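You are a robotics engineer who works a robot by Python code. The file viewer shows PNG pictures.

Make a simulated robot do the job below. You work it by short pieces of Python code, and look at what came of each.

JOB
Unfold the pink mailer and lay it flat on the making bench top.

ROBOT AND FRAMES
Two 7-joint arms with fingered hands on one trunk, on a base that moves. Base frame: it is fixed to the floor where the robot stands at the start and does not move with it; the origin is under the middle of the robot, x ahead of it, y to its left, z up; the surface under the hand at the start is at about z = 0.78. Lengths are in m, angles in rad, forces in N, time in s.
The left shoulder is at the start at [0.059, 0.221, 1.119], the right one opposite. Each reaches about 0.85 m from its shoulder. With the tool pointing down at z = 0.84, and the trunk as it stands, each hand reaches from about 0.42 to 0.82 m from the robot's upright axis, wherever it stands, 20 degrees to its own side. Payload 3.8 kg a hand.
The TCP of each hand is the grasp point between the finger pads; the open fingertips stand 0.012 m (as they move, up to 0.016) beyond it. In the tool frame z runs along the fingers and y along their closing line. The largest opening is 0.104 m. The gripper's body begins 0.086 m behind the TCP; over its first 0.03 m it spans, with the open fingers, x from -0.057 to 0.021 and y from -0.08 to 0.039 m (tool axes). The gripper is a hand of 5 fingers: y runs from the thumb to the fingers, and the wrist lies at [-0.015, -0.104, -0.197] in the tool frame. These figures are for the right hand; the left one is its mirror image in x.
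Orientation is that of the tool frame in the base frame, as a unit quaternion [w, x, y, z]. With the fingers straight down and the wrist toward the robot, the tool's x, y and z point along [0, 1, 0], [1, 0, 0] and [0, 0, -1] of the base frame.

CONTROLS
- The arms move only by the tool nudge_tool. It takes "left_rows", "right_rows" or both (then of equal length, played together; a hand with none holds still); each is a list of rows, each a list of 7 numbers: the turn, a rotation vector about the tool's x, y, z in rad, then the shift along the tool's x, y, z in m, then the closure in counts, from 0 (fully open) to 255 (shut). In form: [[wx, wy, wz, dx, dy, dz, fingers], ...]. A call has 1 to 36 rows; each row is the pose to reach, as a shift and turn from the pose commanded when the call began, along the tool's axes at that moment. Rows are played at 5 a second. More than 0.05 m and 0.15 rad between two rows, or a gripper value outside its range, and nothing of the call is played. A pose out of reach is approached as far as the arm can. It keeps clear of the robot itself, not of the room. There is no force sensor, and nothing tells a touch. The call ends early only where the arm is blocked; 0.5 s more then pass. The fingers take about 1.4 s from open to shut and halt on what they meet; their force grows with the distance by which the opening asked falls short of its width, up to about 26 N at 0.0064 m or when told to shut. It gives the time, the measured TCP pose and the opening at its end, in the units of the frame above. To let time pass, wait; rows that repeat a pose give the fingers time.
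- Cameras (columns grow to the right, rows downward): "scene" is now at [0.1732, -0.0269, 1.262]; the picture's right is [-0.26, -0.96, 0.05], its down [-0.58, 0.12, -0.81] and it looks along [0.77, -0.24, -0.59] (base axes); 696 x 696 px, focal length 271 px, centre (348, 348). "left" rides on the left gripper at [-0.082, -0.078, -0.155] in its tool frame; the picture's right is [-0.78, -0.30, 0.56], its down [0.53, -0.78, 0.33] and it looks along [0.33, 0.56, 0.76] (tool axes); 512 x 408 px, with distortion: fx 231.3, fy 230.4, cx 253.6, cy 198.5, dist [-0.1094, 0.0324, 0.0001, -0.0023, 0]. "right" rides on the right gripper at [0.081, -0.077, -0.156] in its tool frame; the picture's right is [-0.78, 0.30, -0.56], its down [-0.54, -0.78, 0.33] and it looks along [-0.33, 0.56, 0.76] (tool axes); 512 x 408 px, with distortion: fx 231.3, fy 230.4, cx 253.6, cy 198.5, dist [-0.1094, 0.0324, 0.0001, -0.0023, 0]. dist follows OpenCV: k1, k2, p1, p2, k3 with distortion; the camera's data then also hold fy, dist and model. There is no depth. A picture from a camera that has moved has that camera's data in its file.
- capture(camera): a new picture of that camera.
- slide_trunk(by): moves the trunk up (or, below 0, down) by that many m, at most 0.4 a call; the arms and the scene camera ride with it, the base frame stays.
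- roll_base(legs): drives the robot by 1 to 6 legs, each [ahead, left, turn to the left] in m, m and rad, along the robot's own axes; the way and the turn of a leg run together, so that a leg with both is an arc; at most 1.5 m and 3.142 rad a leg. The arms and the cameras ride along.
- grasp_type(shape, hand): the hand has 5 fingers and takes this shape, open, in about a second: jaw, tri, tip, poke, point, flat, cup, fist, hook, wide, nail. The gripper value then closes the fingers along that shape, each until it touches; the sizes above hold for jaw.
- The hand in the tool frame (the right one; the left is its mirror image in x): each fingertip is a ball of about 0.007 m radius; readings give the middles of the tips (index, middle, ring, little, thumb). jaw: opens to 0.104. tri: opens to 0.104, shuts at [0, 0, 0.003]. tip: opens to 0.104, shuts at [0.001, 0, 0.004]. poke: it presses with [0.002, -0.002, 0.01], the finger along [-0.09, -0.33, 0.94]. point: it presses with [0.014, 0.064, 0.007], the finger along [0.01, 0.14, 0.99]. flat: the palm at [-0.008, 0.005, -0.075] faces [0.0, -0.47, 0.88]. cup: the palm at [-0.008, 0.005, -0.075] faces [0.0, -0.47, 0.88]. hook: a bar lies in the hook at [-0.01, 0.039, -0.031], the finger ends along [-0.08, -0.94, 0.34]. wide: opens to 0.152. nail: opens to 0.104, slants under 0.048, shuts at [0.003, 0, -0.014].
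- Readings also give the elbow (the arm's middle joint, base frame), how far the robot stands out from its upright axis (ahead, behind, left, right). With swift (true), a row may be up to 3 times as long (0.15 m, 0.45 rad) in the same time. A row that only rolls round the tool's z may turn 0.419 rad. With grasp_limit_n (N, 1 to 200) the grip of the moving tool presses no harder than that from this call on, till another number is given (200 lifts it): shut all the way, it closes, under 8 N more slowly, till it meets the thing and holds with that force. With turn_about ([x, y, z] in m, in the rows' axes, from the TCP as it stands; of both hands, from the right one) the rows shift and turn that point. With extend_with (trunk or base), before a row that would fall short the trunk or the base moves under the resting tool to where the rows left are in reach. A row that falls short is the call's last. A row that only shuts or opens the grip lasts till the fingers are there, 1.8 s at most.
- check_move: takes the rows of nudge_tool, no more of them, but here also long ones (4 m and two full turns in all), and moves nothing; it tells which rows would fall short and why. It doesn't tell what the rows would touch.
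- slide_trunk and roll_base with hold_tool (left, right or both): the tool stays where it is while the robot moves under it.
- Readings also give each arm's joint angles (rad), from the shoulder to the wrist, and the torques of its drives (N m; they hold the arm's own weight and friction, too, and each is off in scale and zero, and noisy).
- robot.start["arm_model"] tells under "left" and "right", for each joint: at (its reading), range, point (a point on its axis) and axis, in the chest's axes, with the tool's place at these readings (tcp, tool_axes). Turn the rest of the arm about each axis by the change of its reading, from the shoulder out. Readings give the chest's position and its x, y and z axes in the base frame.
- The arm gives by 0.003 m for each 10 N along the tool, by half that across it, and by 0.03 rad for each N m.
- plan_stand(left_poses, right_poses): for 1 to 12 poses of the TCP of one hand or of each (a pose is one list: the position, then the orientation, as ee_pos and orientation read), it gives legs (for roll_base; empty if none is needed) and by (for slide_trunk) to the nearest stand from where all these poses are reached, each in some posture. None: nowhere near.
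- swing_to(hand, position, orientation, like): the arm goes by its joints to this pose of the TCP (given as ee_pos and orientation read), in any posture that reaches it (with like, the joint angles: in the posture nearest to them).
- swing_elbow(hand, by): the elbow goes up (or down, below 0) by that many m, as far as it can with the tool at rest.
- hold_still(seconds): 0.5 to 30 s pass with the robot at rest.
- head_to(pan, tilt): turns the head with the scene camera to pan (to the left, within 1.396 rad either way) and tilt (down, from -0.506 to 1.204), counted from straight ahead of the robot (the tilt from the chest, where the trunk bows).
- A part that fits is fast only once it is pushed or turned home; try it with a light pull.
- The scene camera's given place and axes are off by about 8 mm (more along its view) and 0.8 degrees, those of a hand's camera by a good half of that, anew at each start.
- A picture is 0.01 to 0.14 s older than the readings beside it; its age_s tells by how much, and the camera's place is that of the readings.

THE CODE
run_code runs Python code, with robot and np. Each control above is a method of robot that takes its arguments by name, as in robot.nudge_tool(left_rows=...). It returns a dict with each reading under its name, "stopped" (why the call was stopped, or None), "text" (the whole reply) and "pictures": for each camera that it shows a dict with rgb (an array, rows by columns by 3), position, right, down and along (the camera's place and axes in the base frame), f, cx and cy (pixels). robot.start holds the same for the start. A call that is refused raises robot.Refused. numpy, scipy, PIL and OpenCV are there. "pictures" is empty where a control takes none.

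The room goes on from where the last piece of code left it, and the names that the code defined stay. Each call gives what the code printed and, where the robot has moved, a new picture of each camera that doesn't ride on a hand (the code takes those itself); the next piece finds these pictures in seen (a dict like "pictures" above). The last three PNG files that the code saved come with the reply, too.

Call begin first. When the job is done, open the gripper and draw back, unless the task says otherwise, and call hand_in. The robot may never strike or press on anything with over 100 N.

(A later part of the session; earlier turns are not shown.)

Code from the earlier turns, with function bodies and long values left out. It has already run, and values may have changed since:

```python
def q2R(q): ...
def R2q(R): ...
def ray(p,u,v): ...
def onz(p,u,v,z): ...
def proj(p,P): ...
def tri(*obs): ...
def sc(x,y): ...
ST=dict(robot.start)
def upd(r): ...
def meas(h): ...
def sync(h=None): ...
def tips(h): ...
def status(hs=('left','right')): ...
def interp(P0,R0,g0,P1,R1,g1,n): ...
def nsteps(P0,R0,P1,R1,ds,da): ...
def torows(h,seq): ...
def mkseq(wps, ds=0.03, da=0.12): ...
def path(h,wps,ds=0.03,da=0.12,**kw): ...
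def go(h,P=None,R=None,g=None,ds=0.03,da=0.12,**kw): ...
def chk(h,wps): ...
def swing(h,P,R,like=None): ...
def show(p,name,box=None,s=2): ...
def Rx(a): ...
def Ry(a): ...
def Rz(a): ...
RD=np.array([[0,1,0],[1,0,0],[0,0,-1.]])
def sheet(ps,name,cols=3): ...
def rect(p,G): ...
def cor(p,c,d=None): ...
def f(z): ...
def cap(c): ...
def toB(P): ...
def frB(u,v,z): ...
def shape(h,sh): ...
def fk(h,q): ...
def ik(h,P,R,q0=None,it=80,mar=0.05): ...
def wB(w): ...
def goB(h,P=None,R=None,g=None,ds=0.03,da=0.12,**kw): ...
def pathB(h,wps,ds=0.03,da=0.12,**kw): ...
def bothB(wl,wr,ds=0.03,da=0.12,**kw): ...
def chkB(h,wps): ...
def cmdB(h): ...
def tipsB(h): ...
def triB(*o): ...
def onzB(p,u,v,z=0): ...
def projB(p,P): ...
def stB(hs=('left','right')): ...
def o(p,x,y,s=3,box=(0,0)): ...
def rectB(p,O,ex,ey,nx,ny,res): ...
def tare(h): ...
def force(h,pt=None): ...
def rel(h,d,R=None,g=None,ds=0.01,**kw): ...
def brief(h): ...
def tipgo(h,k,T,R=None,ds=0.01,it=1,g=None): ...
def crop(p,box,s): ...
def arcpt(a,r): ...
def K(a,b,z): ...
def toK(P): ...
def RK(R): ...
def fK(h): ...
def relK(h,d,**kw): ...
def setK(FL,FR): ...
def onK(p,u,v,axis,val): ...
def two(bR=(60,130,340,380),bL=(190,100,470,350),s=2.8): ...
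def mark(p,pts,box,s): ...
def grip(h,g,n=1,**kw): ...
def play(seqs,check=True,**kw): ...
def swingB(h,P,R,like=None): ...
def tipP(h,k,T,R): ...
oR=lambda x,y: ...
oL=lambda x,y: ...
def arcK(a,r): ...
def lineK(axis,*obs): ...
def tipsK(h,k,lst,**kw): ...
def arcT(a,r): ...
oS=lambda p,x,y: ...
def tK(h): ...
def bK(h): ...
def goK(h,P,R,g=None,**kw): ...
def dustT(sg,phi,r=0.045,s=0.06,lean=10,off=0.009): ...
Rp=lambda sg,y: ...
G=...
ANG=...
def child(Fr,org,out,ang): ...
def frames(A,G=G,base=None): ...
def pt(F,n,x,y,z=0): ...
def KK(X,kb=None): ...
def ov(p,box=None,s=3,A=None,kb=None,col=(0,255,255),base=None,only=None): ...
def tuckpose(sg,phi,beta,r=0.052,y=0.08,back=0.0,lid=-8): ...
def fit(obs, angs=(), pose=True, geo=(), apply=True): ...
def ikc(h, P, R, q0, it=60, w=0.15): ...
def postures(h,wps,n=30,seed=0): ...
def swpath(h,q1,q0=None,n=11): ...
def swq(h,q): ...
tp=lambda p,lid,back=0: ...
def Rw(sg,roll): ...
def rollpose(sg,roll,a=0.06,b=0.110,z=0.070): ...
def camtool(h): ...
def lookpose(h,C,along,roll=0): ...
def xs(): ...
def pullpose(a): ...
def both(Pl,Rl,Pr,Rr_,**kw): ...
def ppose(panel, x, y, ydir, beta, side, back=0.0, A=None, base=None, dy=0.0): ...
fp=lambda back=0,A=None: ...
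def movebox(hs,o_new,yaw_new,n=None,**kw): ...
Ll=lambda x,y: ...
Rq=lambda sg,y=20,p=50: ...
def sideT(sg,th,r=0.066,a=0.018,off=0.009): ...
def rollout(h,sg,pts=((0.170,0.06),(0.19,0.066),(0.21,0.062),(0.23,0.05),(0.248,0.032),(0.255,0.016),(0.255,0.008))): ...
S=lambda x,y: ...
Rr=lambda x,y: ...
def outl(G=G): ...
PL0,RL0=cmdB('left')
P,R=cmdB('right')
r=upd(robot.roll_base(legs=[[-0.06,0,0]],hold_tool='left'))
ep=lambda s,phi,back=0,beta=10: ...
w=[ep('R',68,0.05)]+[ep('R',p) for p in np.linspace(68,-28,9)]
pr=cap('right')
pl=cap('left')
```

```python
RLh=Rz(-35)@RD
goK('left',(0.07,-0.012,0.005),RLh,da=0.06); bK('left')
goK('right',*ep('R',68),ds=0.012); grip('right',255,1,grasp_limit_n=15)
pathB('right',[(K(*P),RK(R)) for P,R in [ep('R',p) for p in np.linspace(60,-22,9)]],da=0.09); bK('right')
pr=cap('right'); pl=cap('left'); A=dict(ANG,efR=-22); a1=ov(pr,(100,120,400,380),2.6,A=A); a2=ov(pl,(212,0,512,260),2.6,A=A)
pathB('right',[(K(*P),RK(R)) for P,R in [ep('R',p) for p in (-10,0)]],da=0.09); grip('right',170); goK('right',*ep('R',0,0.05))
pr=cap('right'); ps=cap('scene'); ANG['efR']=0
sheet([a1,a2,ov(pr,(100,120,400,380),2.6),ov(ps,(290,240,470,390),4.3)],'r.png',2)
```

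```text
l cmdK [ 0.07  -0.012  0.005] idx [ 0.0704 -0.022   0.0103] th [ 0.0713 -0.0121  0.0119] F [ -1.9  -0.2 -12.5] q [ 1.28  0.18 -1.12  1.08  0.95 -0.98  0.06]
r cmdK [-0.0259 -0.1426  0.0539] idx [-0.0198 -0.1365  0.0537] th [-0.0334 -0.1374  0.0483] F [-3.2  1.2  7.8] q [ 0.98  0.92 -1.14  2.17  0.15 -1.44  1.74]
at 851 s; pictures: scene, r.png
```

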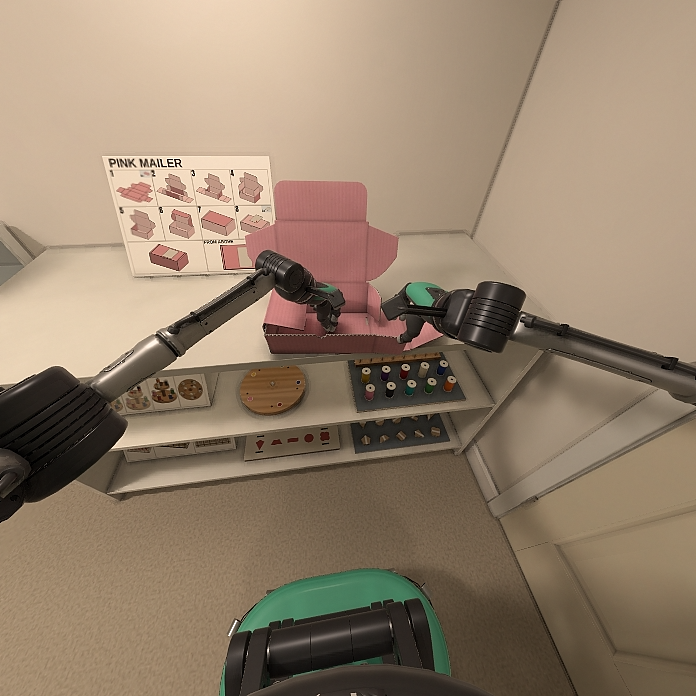

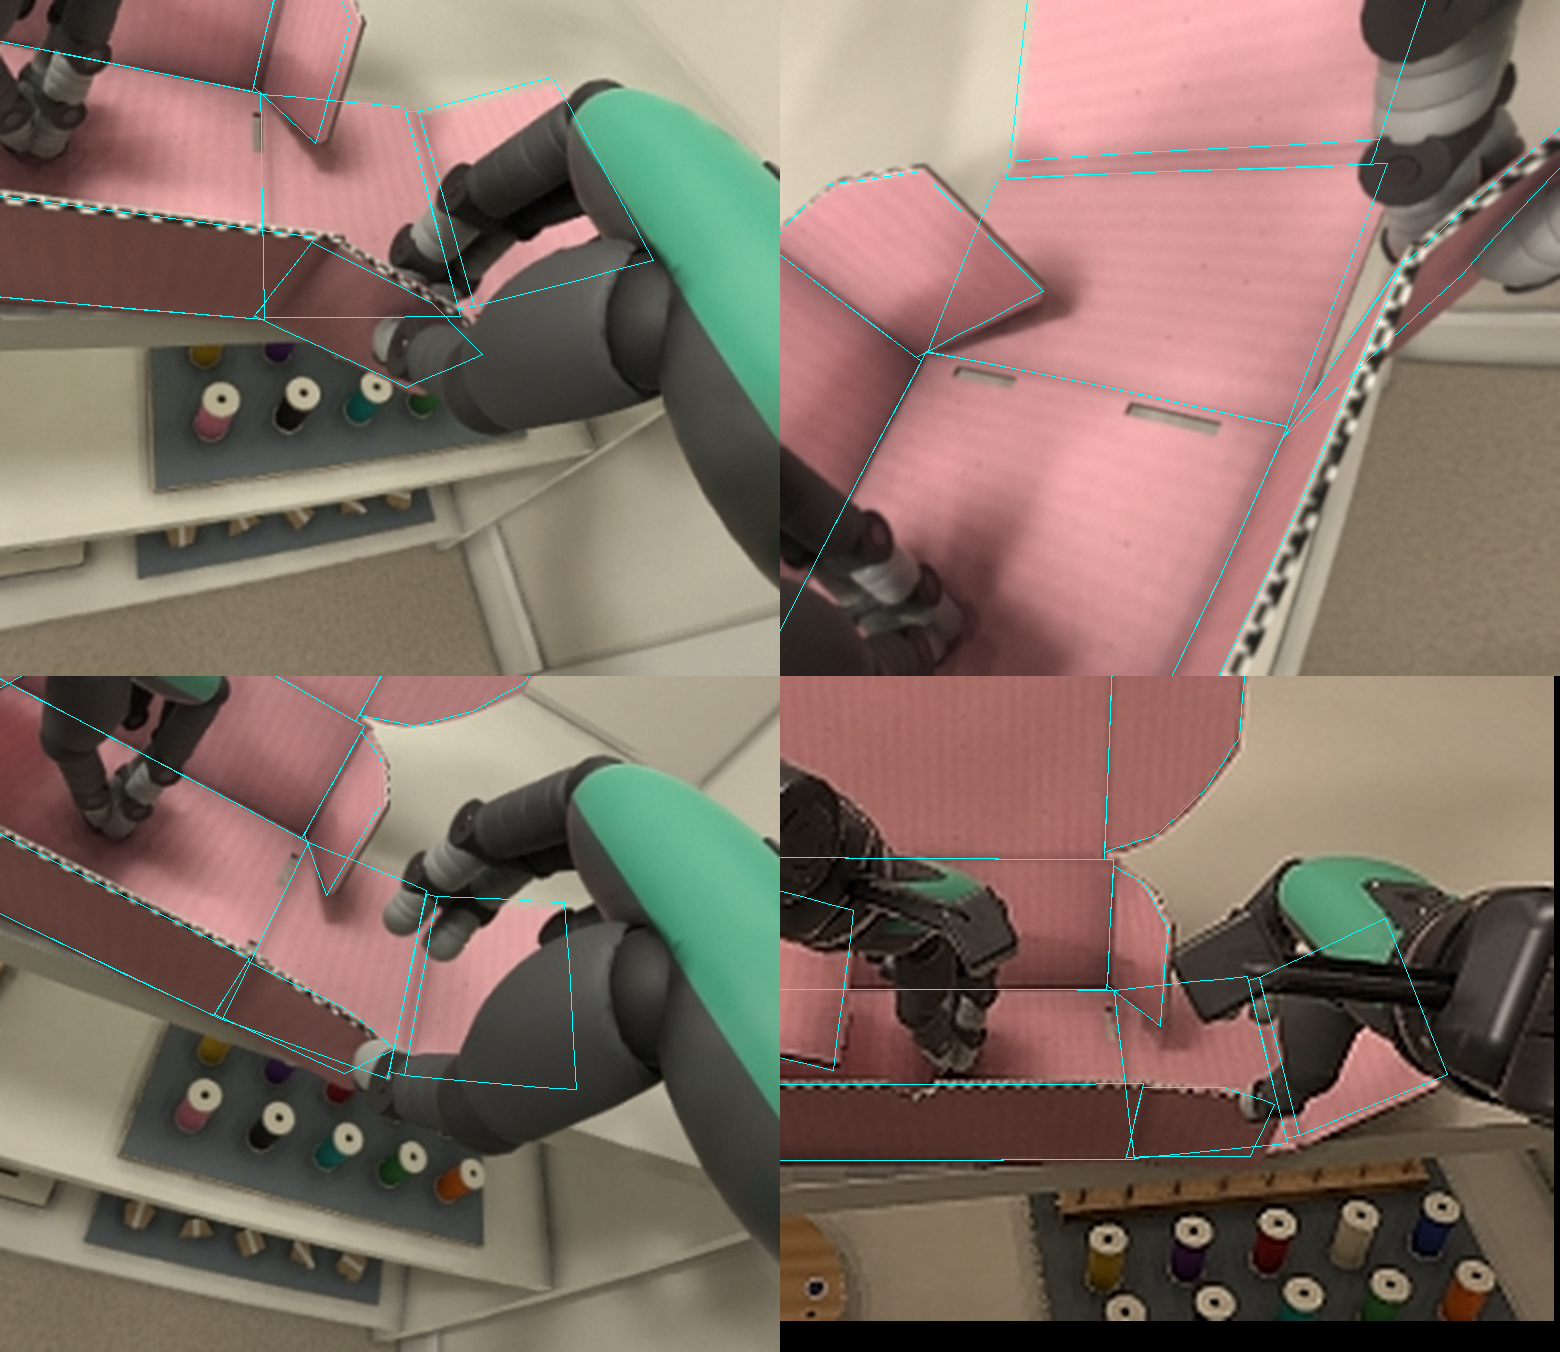

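```python
G['Be']=0.111
goK('right',(0.03,-0.17,0.15),Rz(30)@Ry(-10)@RD)
shape('right','point')
def ebT(s,phi,r=0.05,y=0.028,A=None):
    F=frames(dict(A or ANG,**{'eb'+s:phi})); return pt(F,'eb'+s,r,(y if s=='R' else -y),0.009)
Re=lambda sg,y,p=8: Rz(-sg*y)@Ry(-p)@RD
T=ebT('R',82); print(T)
tipsK('right',0,[(T+[-0.005,0,0.085],Re(-1,35)),(T,Re(-1,35))],ds=0.015); bK('right')
pr=cap('right'); a1=ov(pr,(100,60,400,320),2.6)
tipsK('right',0,[(ebT('R',p),Re(-1,35,8+(68-p)/9)) for p in (68,55,40,25,10,0)],ds=0.01); bK('right')
pr=cap('right'); pl=cap('left'); A=dict(ANG,ebR=0)
sheet([a1,ov(pr,(100,60,400,320),2.6,A=A),ov(pl,(150,0,450,260),2.6,A=A)],'r.png',2)
```

```text
point 0.0 [[0.0139, 0.0641, -0.0009], [-0.0104, -0.0078, -0.0543], [-0.025, -0.0116, -0.058], [-0.0364, -0.0115, -0.0593], [0.0193, 0.0326, -0.0255]]
[ 0.0992 -0.109   0.0432]
r cmdK [ 0.0553 -0.1568  0.0334] idx [ 0.0973 -0.1097  0.0417] th [ 0.0674 -0.1268  0.0637] F [-0.1  1.8  4.5] q [ 1.21  0.94 -1.18  1.66  1.09 -0.76  0.24]
r cmdK [ 0.0984 -0.2071  0.0135] idx [ 0.1382 -0.1594  0.0325] th [ 0.106  -0.1781  0.0495] F [0.8 1.  4.7] q [ 1.14  0.96 -1.14  1.47  1.31 -0.53 -0.09]
at 859 s; pictures: scene, r.png
```

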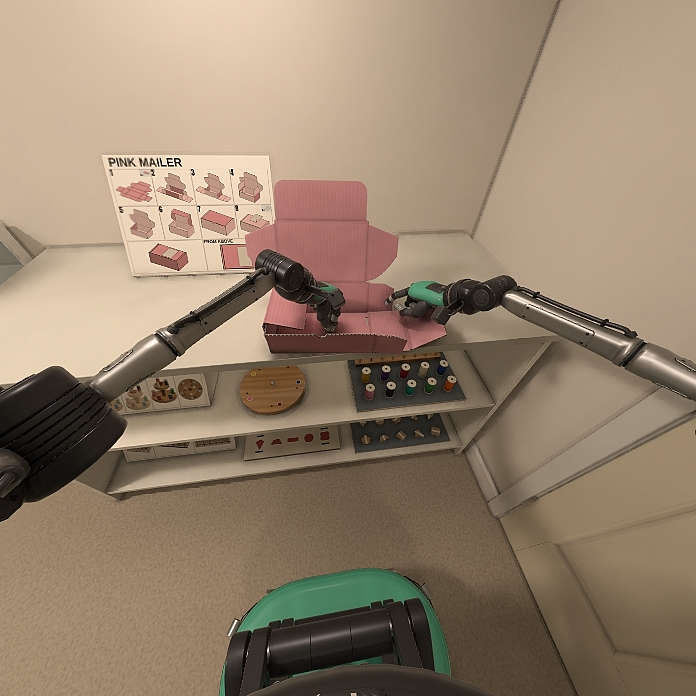

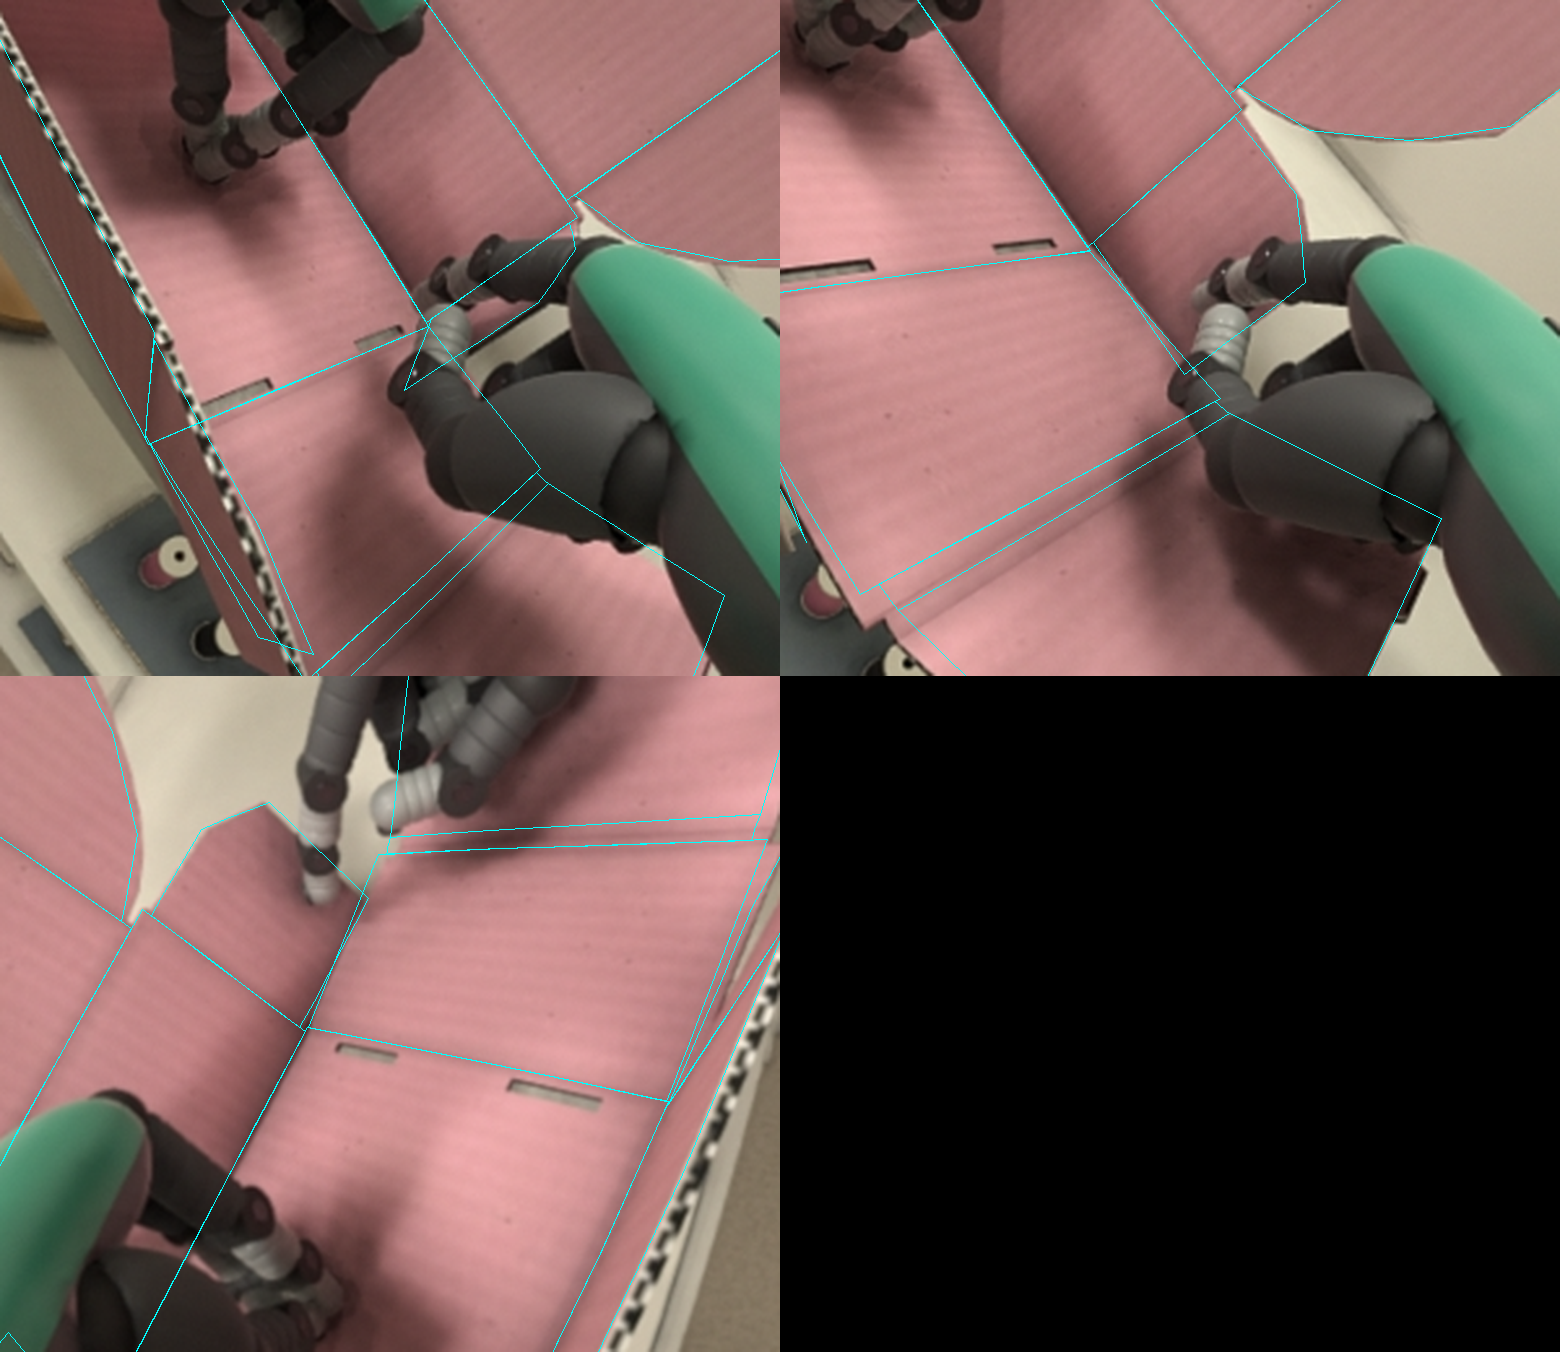

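```python
tipsK('right',0,[(ebT('R',p,A=dict(ANG,back=bk)),Re(-1,35,16)) for p,bk in ((-8,73),(-15,74),(-22,76))],ds=0.005); bK('right')
pr=cap('right'); pl=cap('left'); A=dict(ANG,ebR=-22,back=77); a1=ov(pr,(100,60,400,320),2.6,A=A); a2=ov(pl,(150,0,450,260),2.6,A=A)
tipsK('right',0,[((0.13,-0.16,0.035),Re(-1,35,16)),((0.11,-0.16,0.06),Re(-1,35,16)),((0.09,-0.17,0.13),Re(-1,35,16))],ds=0.015)
pr=cap('right'); pl=cap('left'); ANG['ebR']=0
sheet([a1,a2,ov(pr,(100,100,400,360),2.6),ov(pl,(150,0,450,260),2.6)],'r.png',2)
```

```text
r cmdK [ 0.1157 -0.2068  0.0083] idx [ 0.1509 -0.1624  0.0271] th [ 0.1212 -0.1804  0.0449] F [ 6.7  3.2 -0.9] q [ 1.14  0.91 -1.13  1.38  1.38 -0.52 -0.19]
at 863 s; pictures: scene, r.png
```

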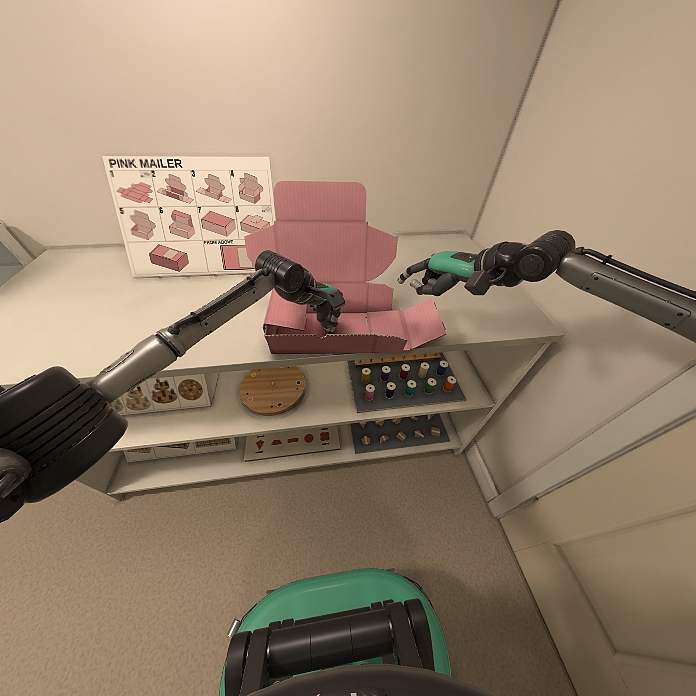

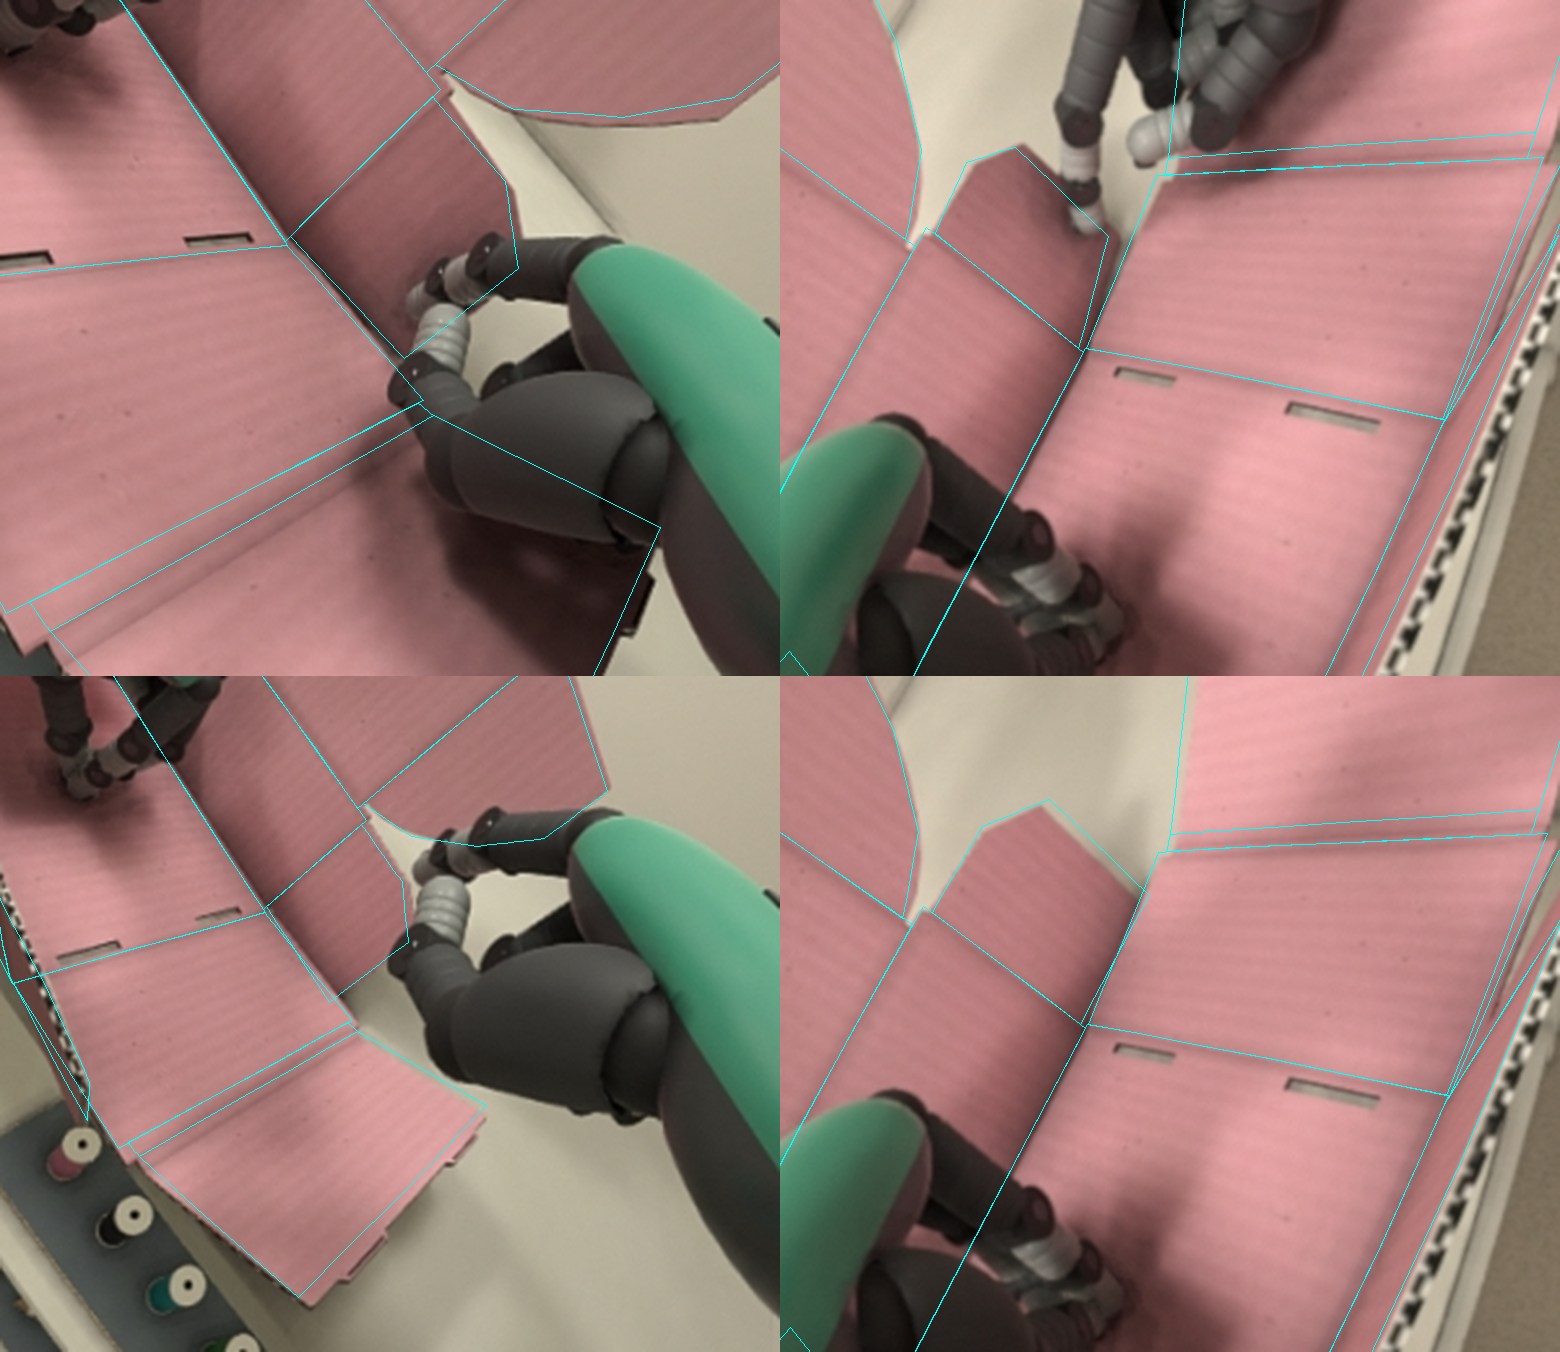

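```python
ANG.update(outR=8,spR=12.5,inR=12.5); G['Sp']=0.0075
def ip(s,th0,phi,back=0,extra=0,beta=22,x=0.045,dr=0.0):
    sd=-1 if s=='R' else 1
    A=dict(ANG,**{'out'+s:th0,'sp'+s:phi/2,'in'+s:phi/2}); P,R=ppose('in'+s,x,sd*0.048,1,beta,sd,back,A,dy=0.002)
    v=P-np.array([P[0],sd*0.113,0]); P=P+dr*v/np.linalg.norm(v)
    return P,Rx(sd*extra)@R
P,R=ip('R',8,25,0.05); print(P,np.round(R,2),'wrist',P+R@[-0.015,-0.104,-0.197],'cam',P+R@[.081,-.077,-.156])
goK('right',(0.0,-0.24,0.14),Rz(25)@Ry(-30)@RD)
shape('right','tri'); grip('right',170)
w=[(np.array([-0.07,-0.25,0.10]),Rz(22)@Ry(-60)@RD),ip('R',8,25,0.06),ip('R',8,25),ip('R',18,0),ip('R',28,-28,extra=-6)]
print(chkB('right',[(K(*P),RK(R)) for P,R in w]))
pathB('right',[(K(*P),RK(R)) for P,R in w[:2]]); goK('right',*ip('R',8,25,0.04)); bK('right')
pr=cap('right'); ps=cap('scene'); sheet([ov(pr,(60,80,400,380),2.4),ov(ps,(330,250,510,400),4.6)],'r.png',2)
```

```text
[-0.0239 -0.2511  0.0516] [[-0.37  0.    0.93]
 [ 0.78  0.54  0.31]
 [-0.5   0.84 -0.2 ]] wrist [-0.2009 -0.3813  0.0121] cam [-0.1988 -0.2791 -0.0221]
tri 0.0931 [[0.0094, 0.0591, 0.0039], [-0.0093, 0.0517, 0.0042], [-0.025, -0.0087, -0.0582], [-0.0376, -0.0093, -0.0628], [0.0009, -0.0562, 0.0024]]
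every row is in reach
r cmdK [-0.0146 -0.248   0.0495] idx [-0.0171 -0.2244  0.0631] th [-0.0146 -0.2589  0.0267] F [-5.2 -8.4  3.2] q [ 0.74  1.25 -1.37  1.7  -2.01 -1.05  2.54]
at 871 s; pictures: scene, r.png
```

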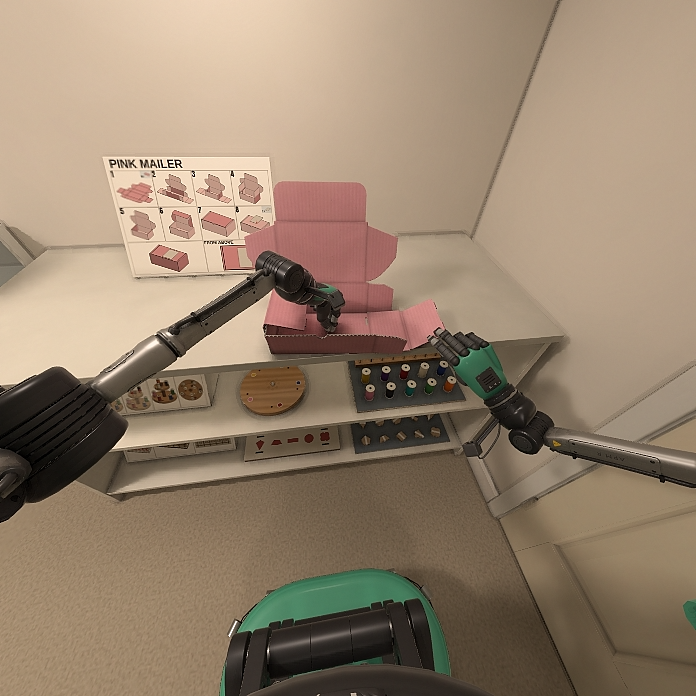

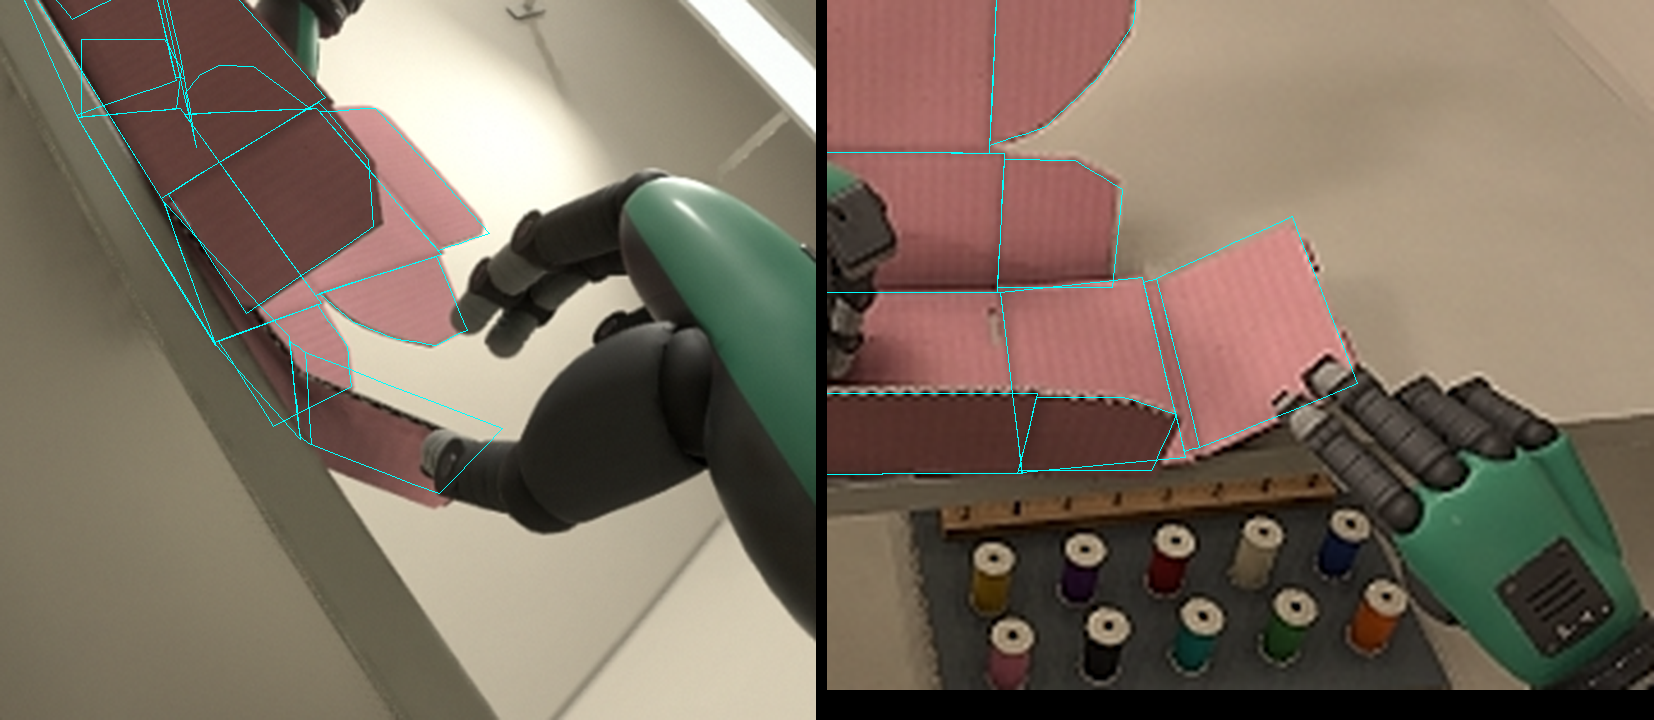

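```python
Rr=lambda x,y:o(pr,x,y,2.4,(60,80))
for nm,x,y,a in (('base corner',172,212,0.002),('outer',235,290,0.002),('outer end',296,368,0.002),('inner',330,384,0.006),('inner',420,428,0.006),('in far corner',440,507,0.135),('ear bot',255,305,0.0)):
    print(nm,np.round(onK(*Rr(x,y),0,a),4))
show(crop(pr,(110,140,290,310),5.5),'r.png',None,1)
```

```text
base corner [ 0.002  -0.1191  0.002 ]
outer [ 0.002  -0.1642  0.0058]
outer end [ 0.002  -0.2036  0.0083]
inner [ 0.006  -0.2141  0.0157]
inner [ 0.006  -0.246   0.0327]
in far corner [ 0.135  -0.2702  0.0535]
ear bot [ 0.     -0.1748  0.0085]
at 871 s; pictures: r.png
```

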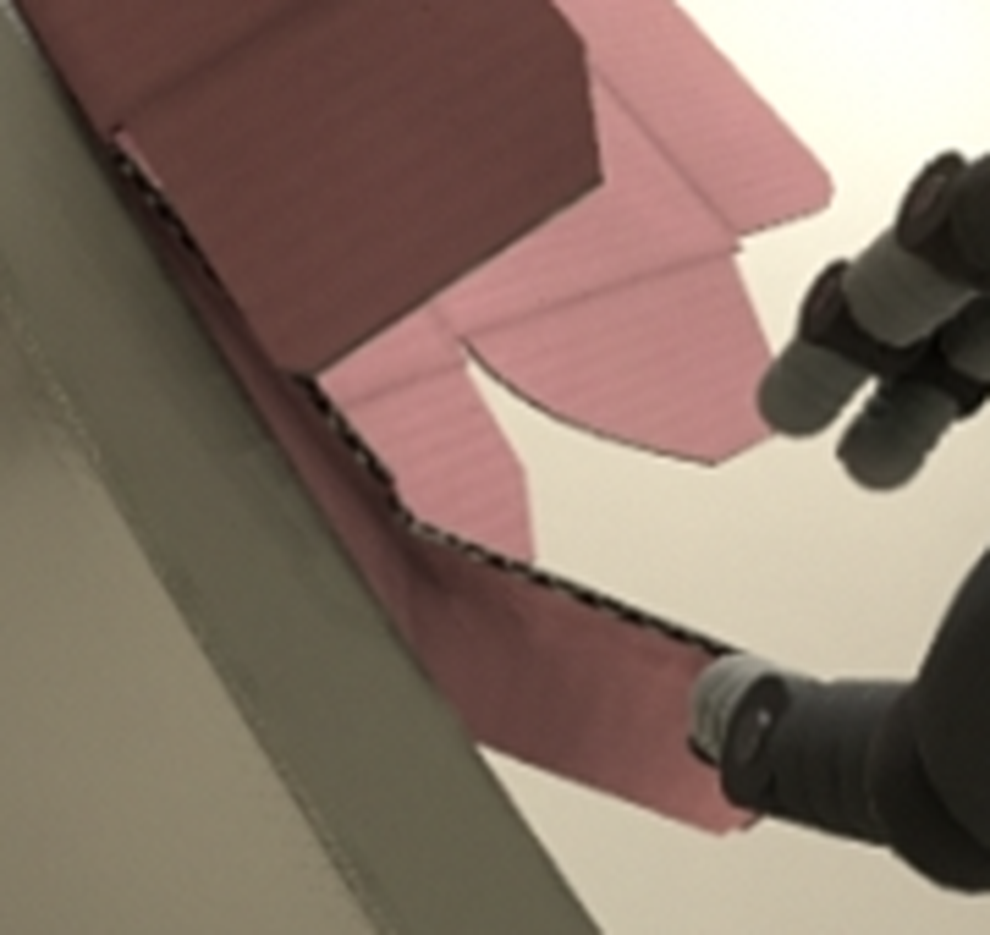

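```python
G.update(Bs=0.1145,Ho=0.081); ANG.update(outR=5,spR=13,inR=14)
goK('right',*ip('R',5,27,0.02),ds=0.012); goK('right',*ip('R',5,27),ds=0.01)
grip('right',255,1,grasp_limit_n=18); bK('right')
pr=cap('right'); a1=ov(pr,(100,120,320,330),3.4,only=('outR','spR','inR'))
w=[ip('R',th,ph,extra=ex) for th,ph,ex in ((10,17,0),(15,6,-2),(20,-6,-4),(24,-16,-6),(27,-26,-7))]
pathB('right',[(K(*P),RK(R)) for P,R in w],da=0.07,ds=0.008); bK('right')
pr=cap('right'); pl=cap('left'); A=dict(ANG,outR=27,spR=-13,inR=-13)
sheet([a1,ov(pr,(100,120,320,330),3.4,A=A,only=('outR','spR','inR')),crop(pr,(100,120,320,330),3.4),ov(pl,(230,0,450,210),3.4,A=A)],'r.png',2)
```

```text
r cmdK [ 0.0225 -0.2394  0.0365] idx [ 0.0199 -0.2308  0.0353] th [ 0.0229 -0.2431  0.0297] F [-6.2 -5.7  3. ] q [ 0.79  1.13 -1.36  1.53 -2.05 -1.03  2.62]
r cmdK [ 0.0225 -0.2389  0.0429] idx [ 0.0207 -0.2314  0.0473] th [ 0.0237 -0.239   0.0347] F [-1.4 -4.1  2.7] q [ 0.69  0.88 -1.28  1.32 -1.87 -1.4   2.99]
at 877 s; pictures: scene, r.png
```

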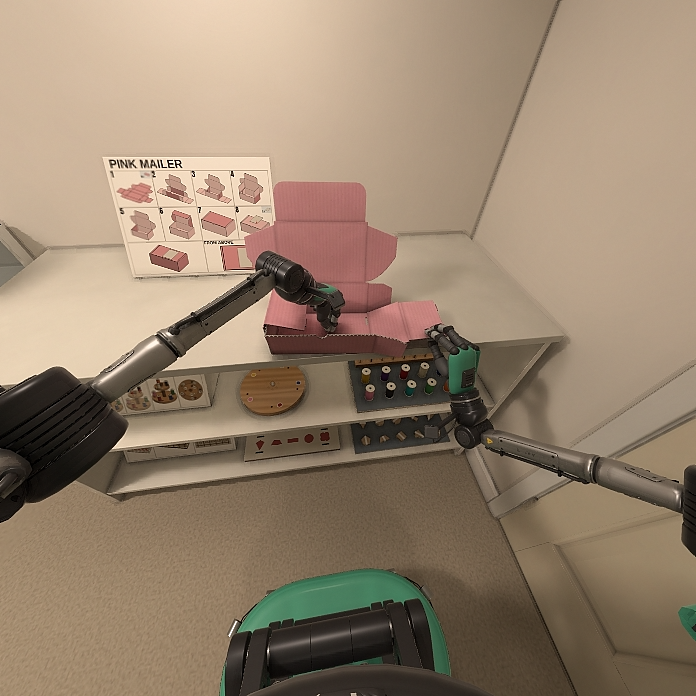

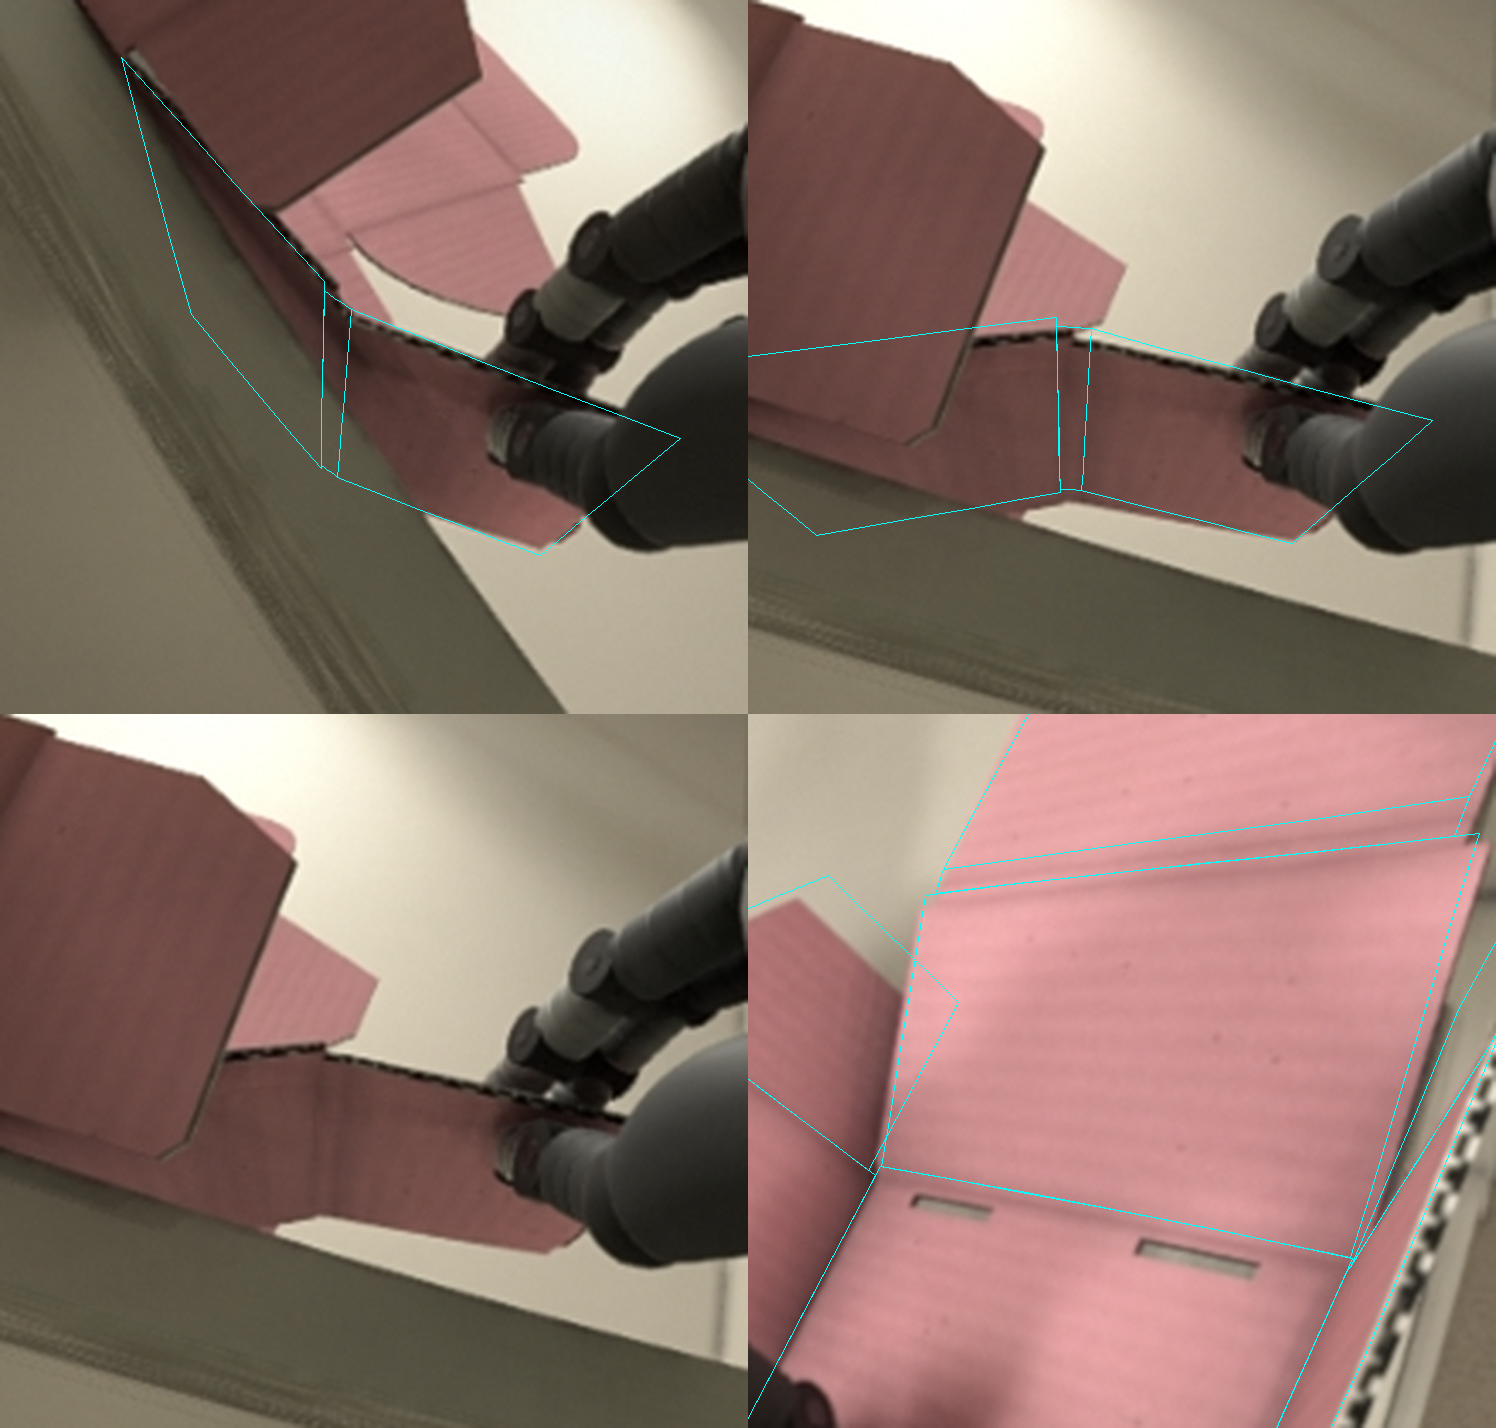

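```python
w=[ip('R',th,ph,extra=ex) for th,ph,ex in ((28,-28,-8),(22,-14,-3),(14,0,0))]
pathB('right',[(K(*P),RK(R)) for P,R in w],da=0.07,ds=0.008)
grip('right',190); goK('right',*ip('R',14,0,0.045),ds=0.012); bK('right')
pr=cap('right'); pl=cap('left'); A=dict(ANG,outR=10,spR=0,inR=0)
sheet([ov(pr,(100,120,340,330),3.4,A=A,only=('outR','spR','inR','efR')),ov(pl,(200,0,450,210),3.4,A=A)],'r.png',2)
```

```text
r cmdK [-0.0192 -0.2599  0.0398] idx [-0.0178 -0.2455  0.0561] th [-0.0157 -0.2636  0.0176] F [-5.9 -7.1  1.7] q [ 0.65  1.12 -1.33  1.54 -1.96 -1.3   2.76]
at 882 s; pictures: scene, r.png
```

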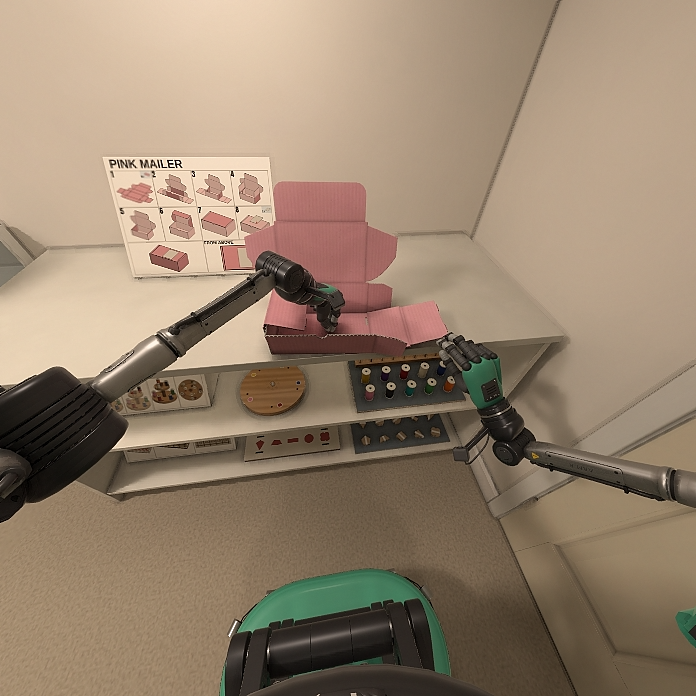

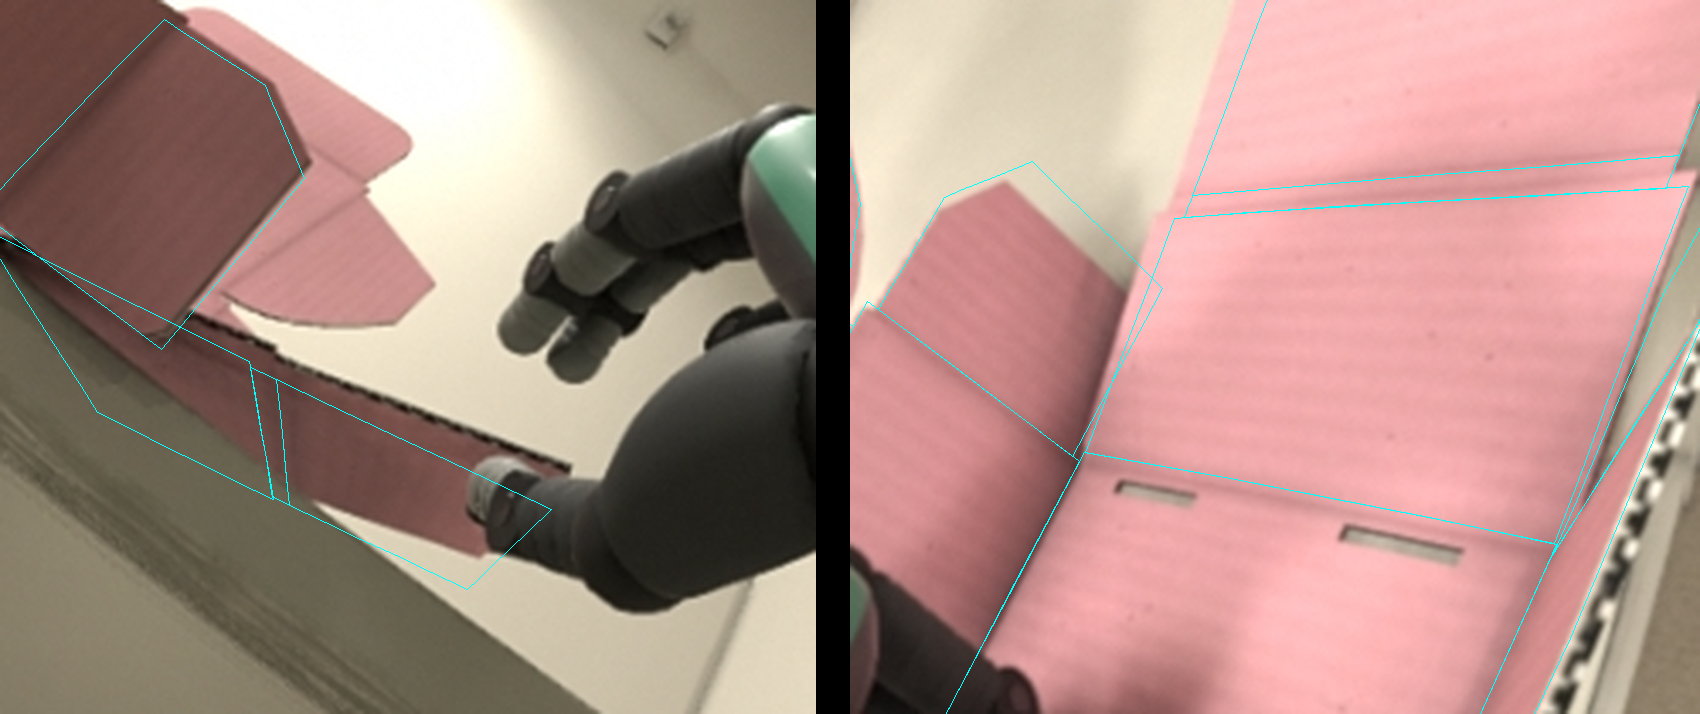

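```python
ANG.update(outR=14,spR=1,inR=1)
def tilt(s,al):
    sd=-1 if s=='R' else 1; R=Rx(sd*al); return (np.array([0,-sd*G['Bs'],0.0015])+R@np.array([0,sd*G['Bs'],0]),R)
def op(s,al,th0,back=0,extra=0,beta=25,x=0.067):
    sd=-1 if s=='R' else 1
    P,R=ppose('out'+s,x,sd*0.05,1,beta,sd,back,dict(ANG,**{'out'+s:th0}),tilt(s,al),dy=0.002)
    return P,Rx(sd*extra)@R
grip('right',200)
w=[op('R',0,21,0.05),op('R',0,21),op('R',5,5),op('R',10,-14,extra=-7)]
for P,R in w: print(np.round(P,3))
print(chkB('right',[(K(*P),RK(R)) for P,R in w]))
goK('right',*op('R',0,21,0.05),ds=0.015); goK('right',*op('R',0,21,0.03),ds=0.01); bK('right')
pr=cap('right'); pl=cap('left')
sheet([ov(pr,(100,120,340,330),3.4,only=('outR','spR','inR','efR')),ov(pl,(290,0,512,210),3.4)],'r.png',2)
```

```text
[-0.025 -0.196  0.035]
[ 0.021 -0.176  0.027]
[ 0.021 -0.179  0.035]
[ 0.021 -0.178  0.039]
every row is in reach
r cmdK [-0.0067 -0.1882  0.0319] idx [-0.0083 -0.1787  0.0451] th [-0.0038 -0.1976  0.0147] F [0.7 7.2 0.1] q [ 0.74  1.04 -1.37  1.57 -2.   -1.13  2.64]
at 885 s; pictures: scene, r.png
```

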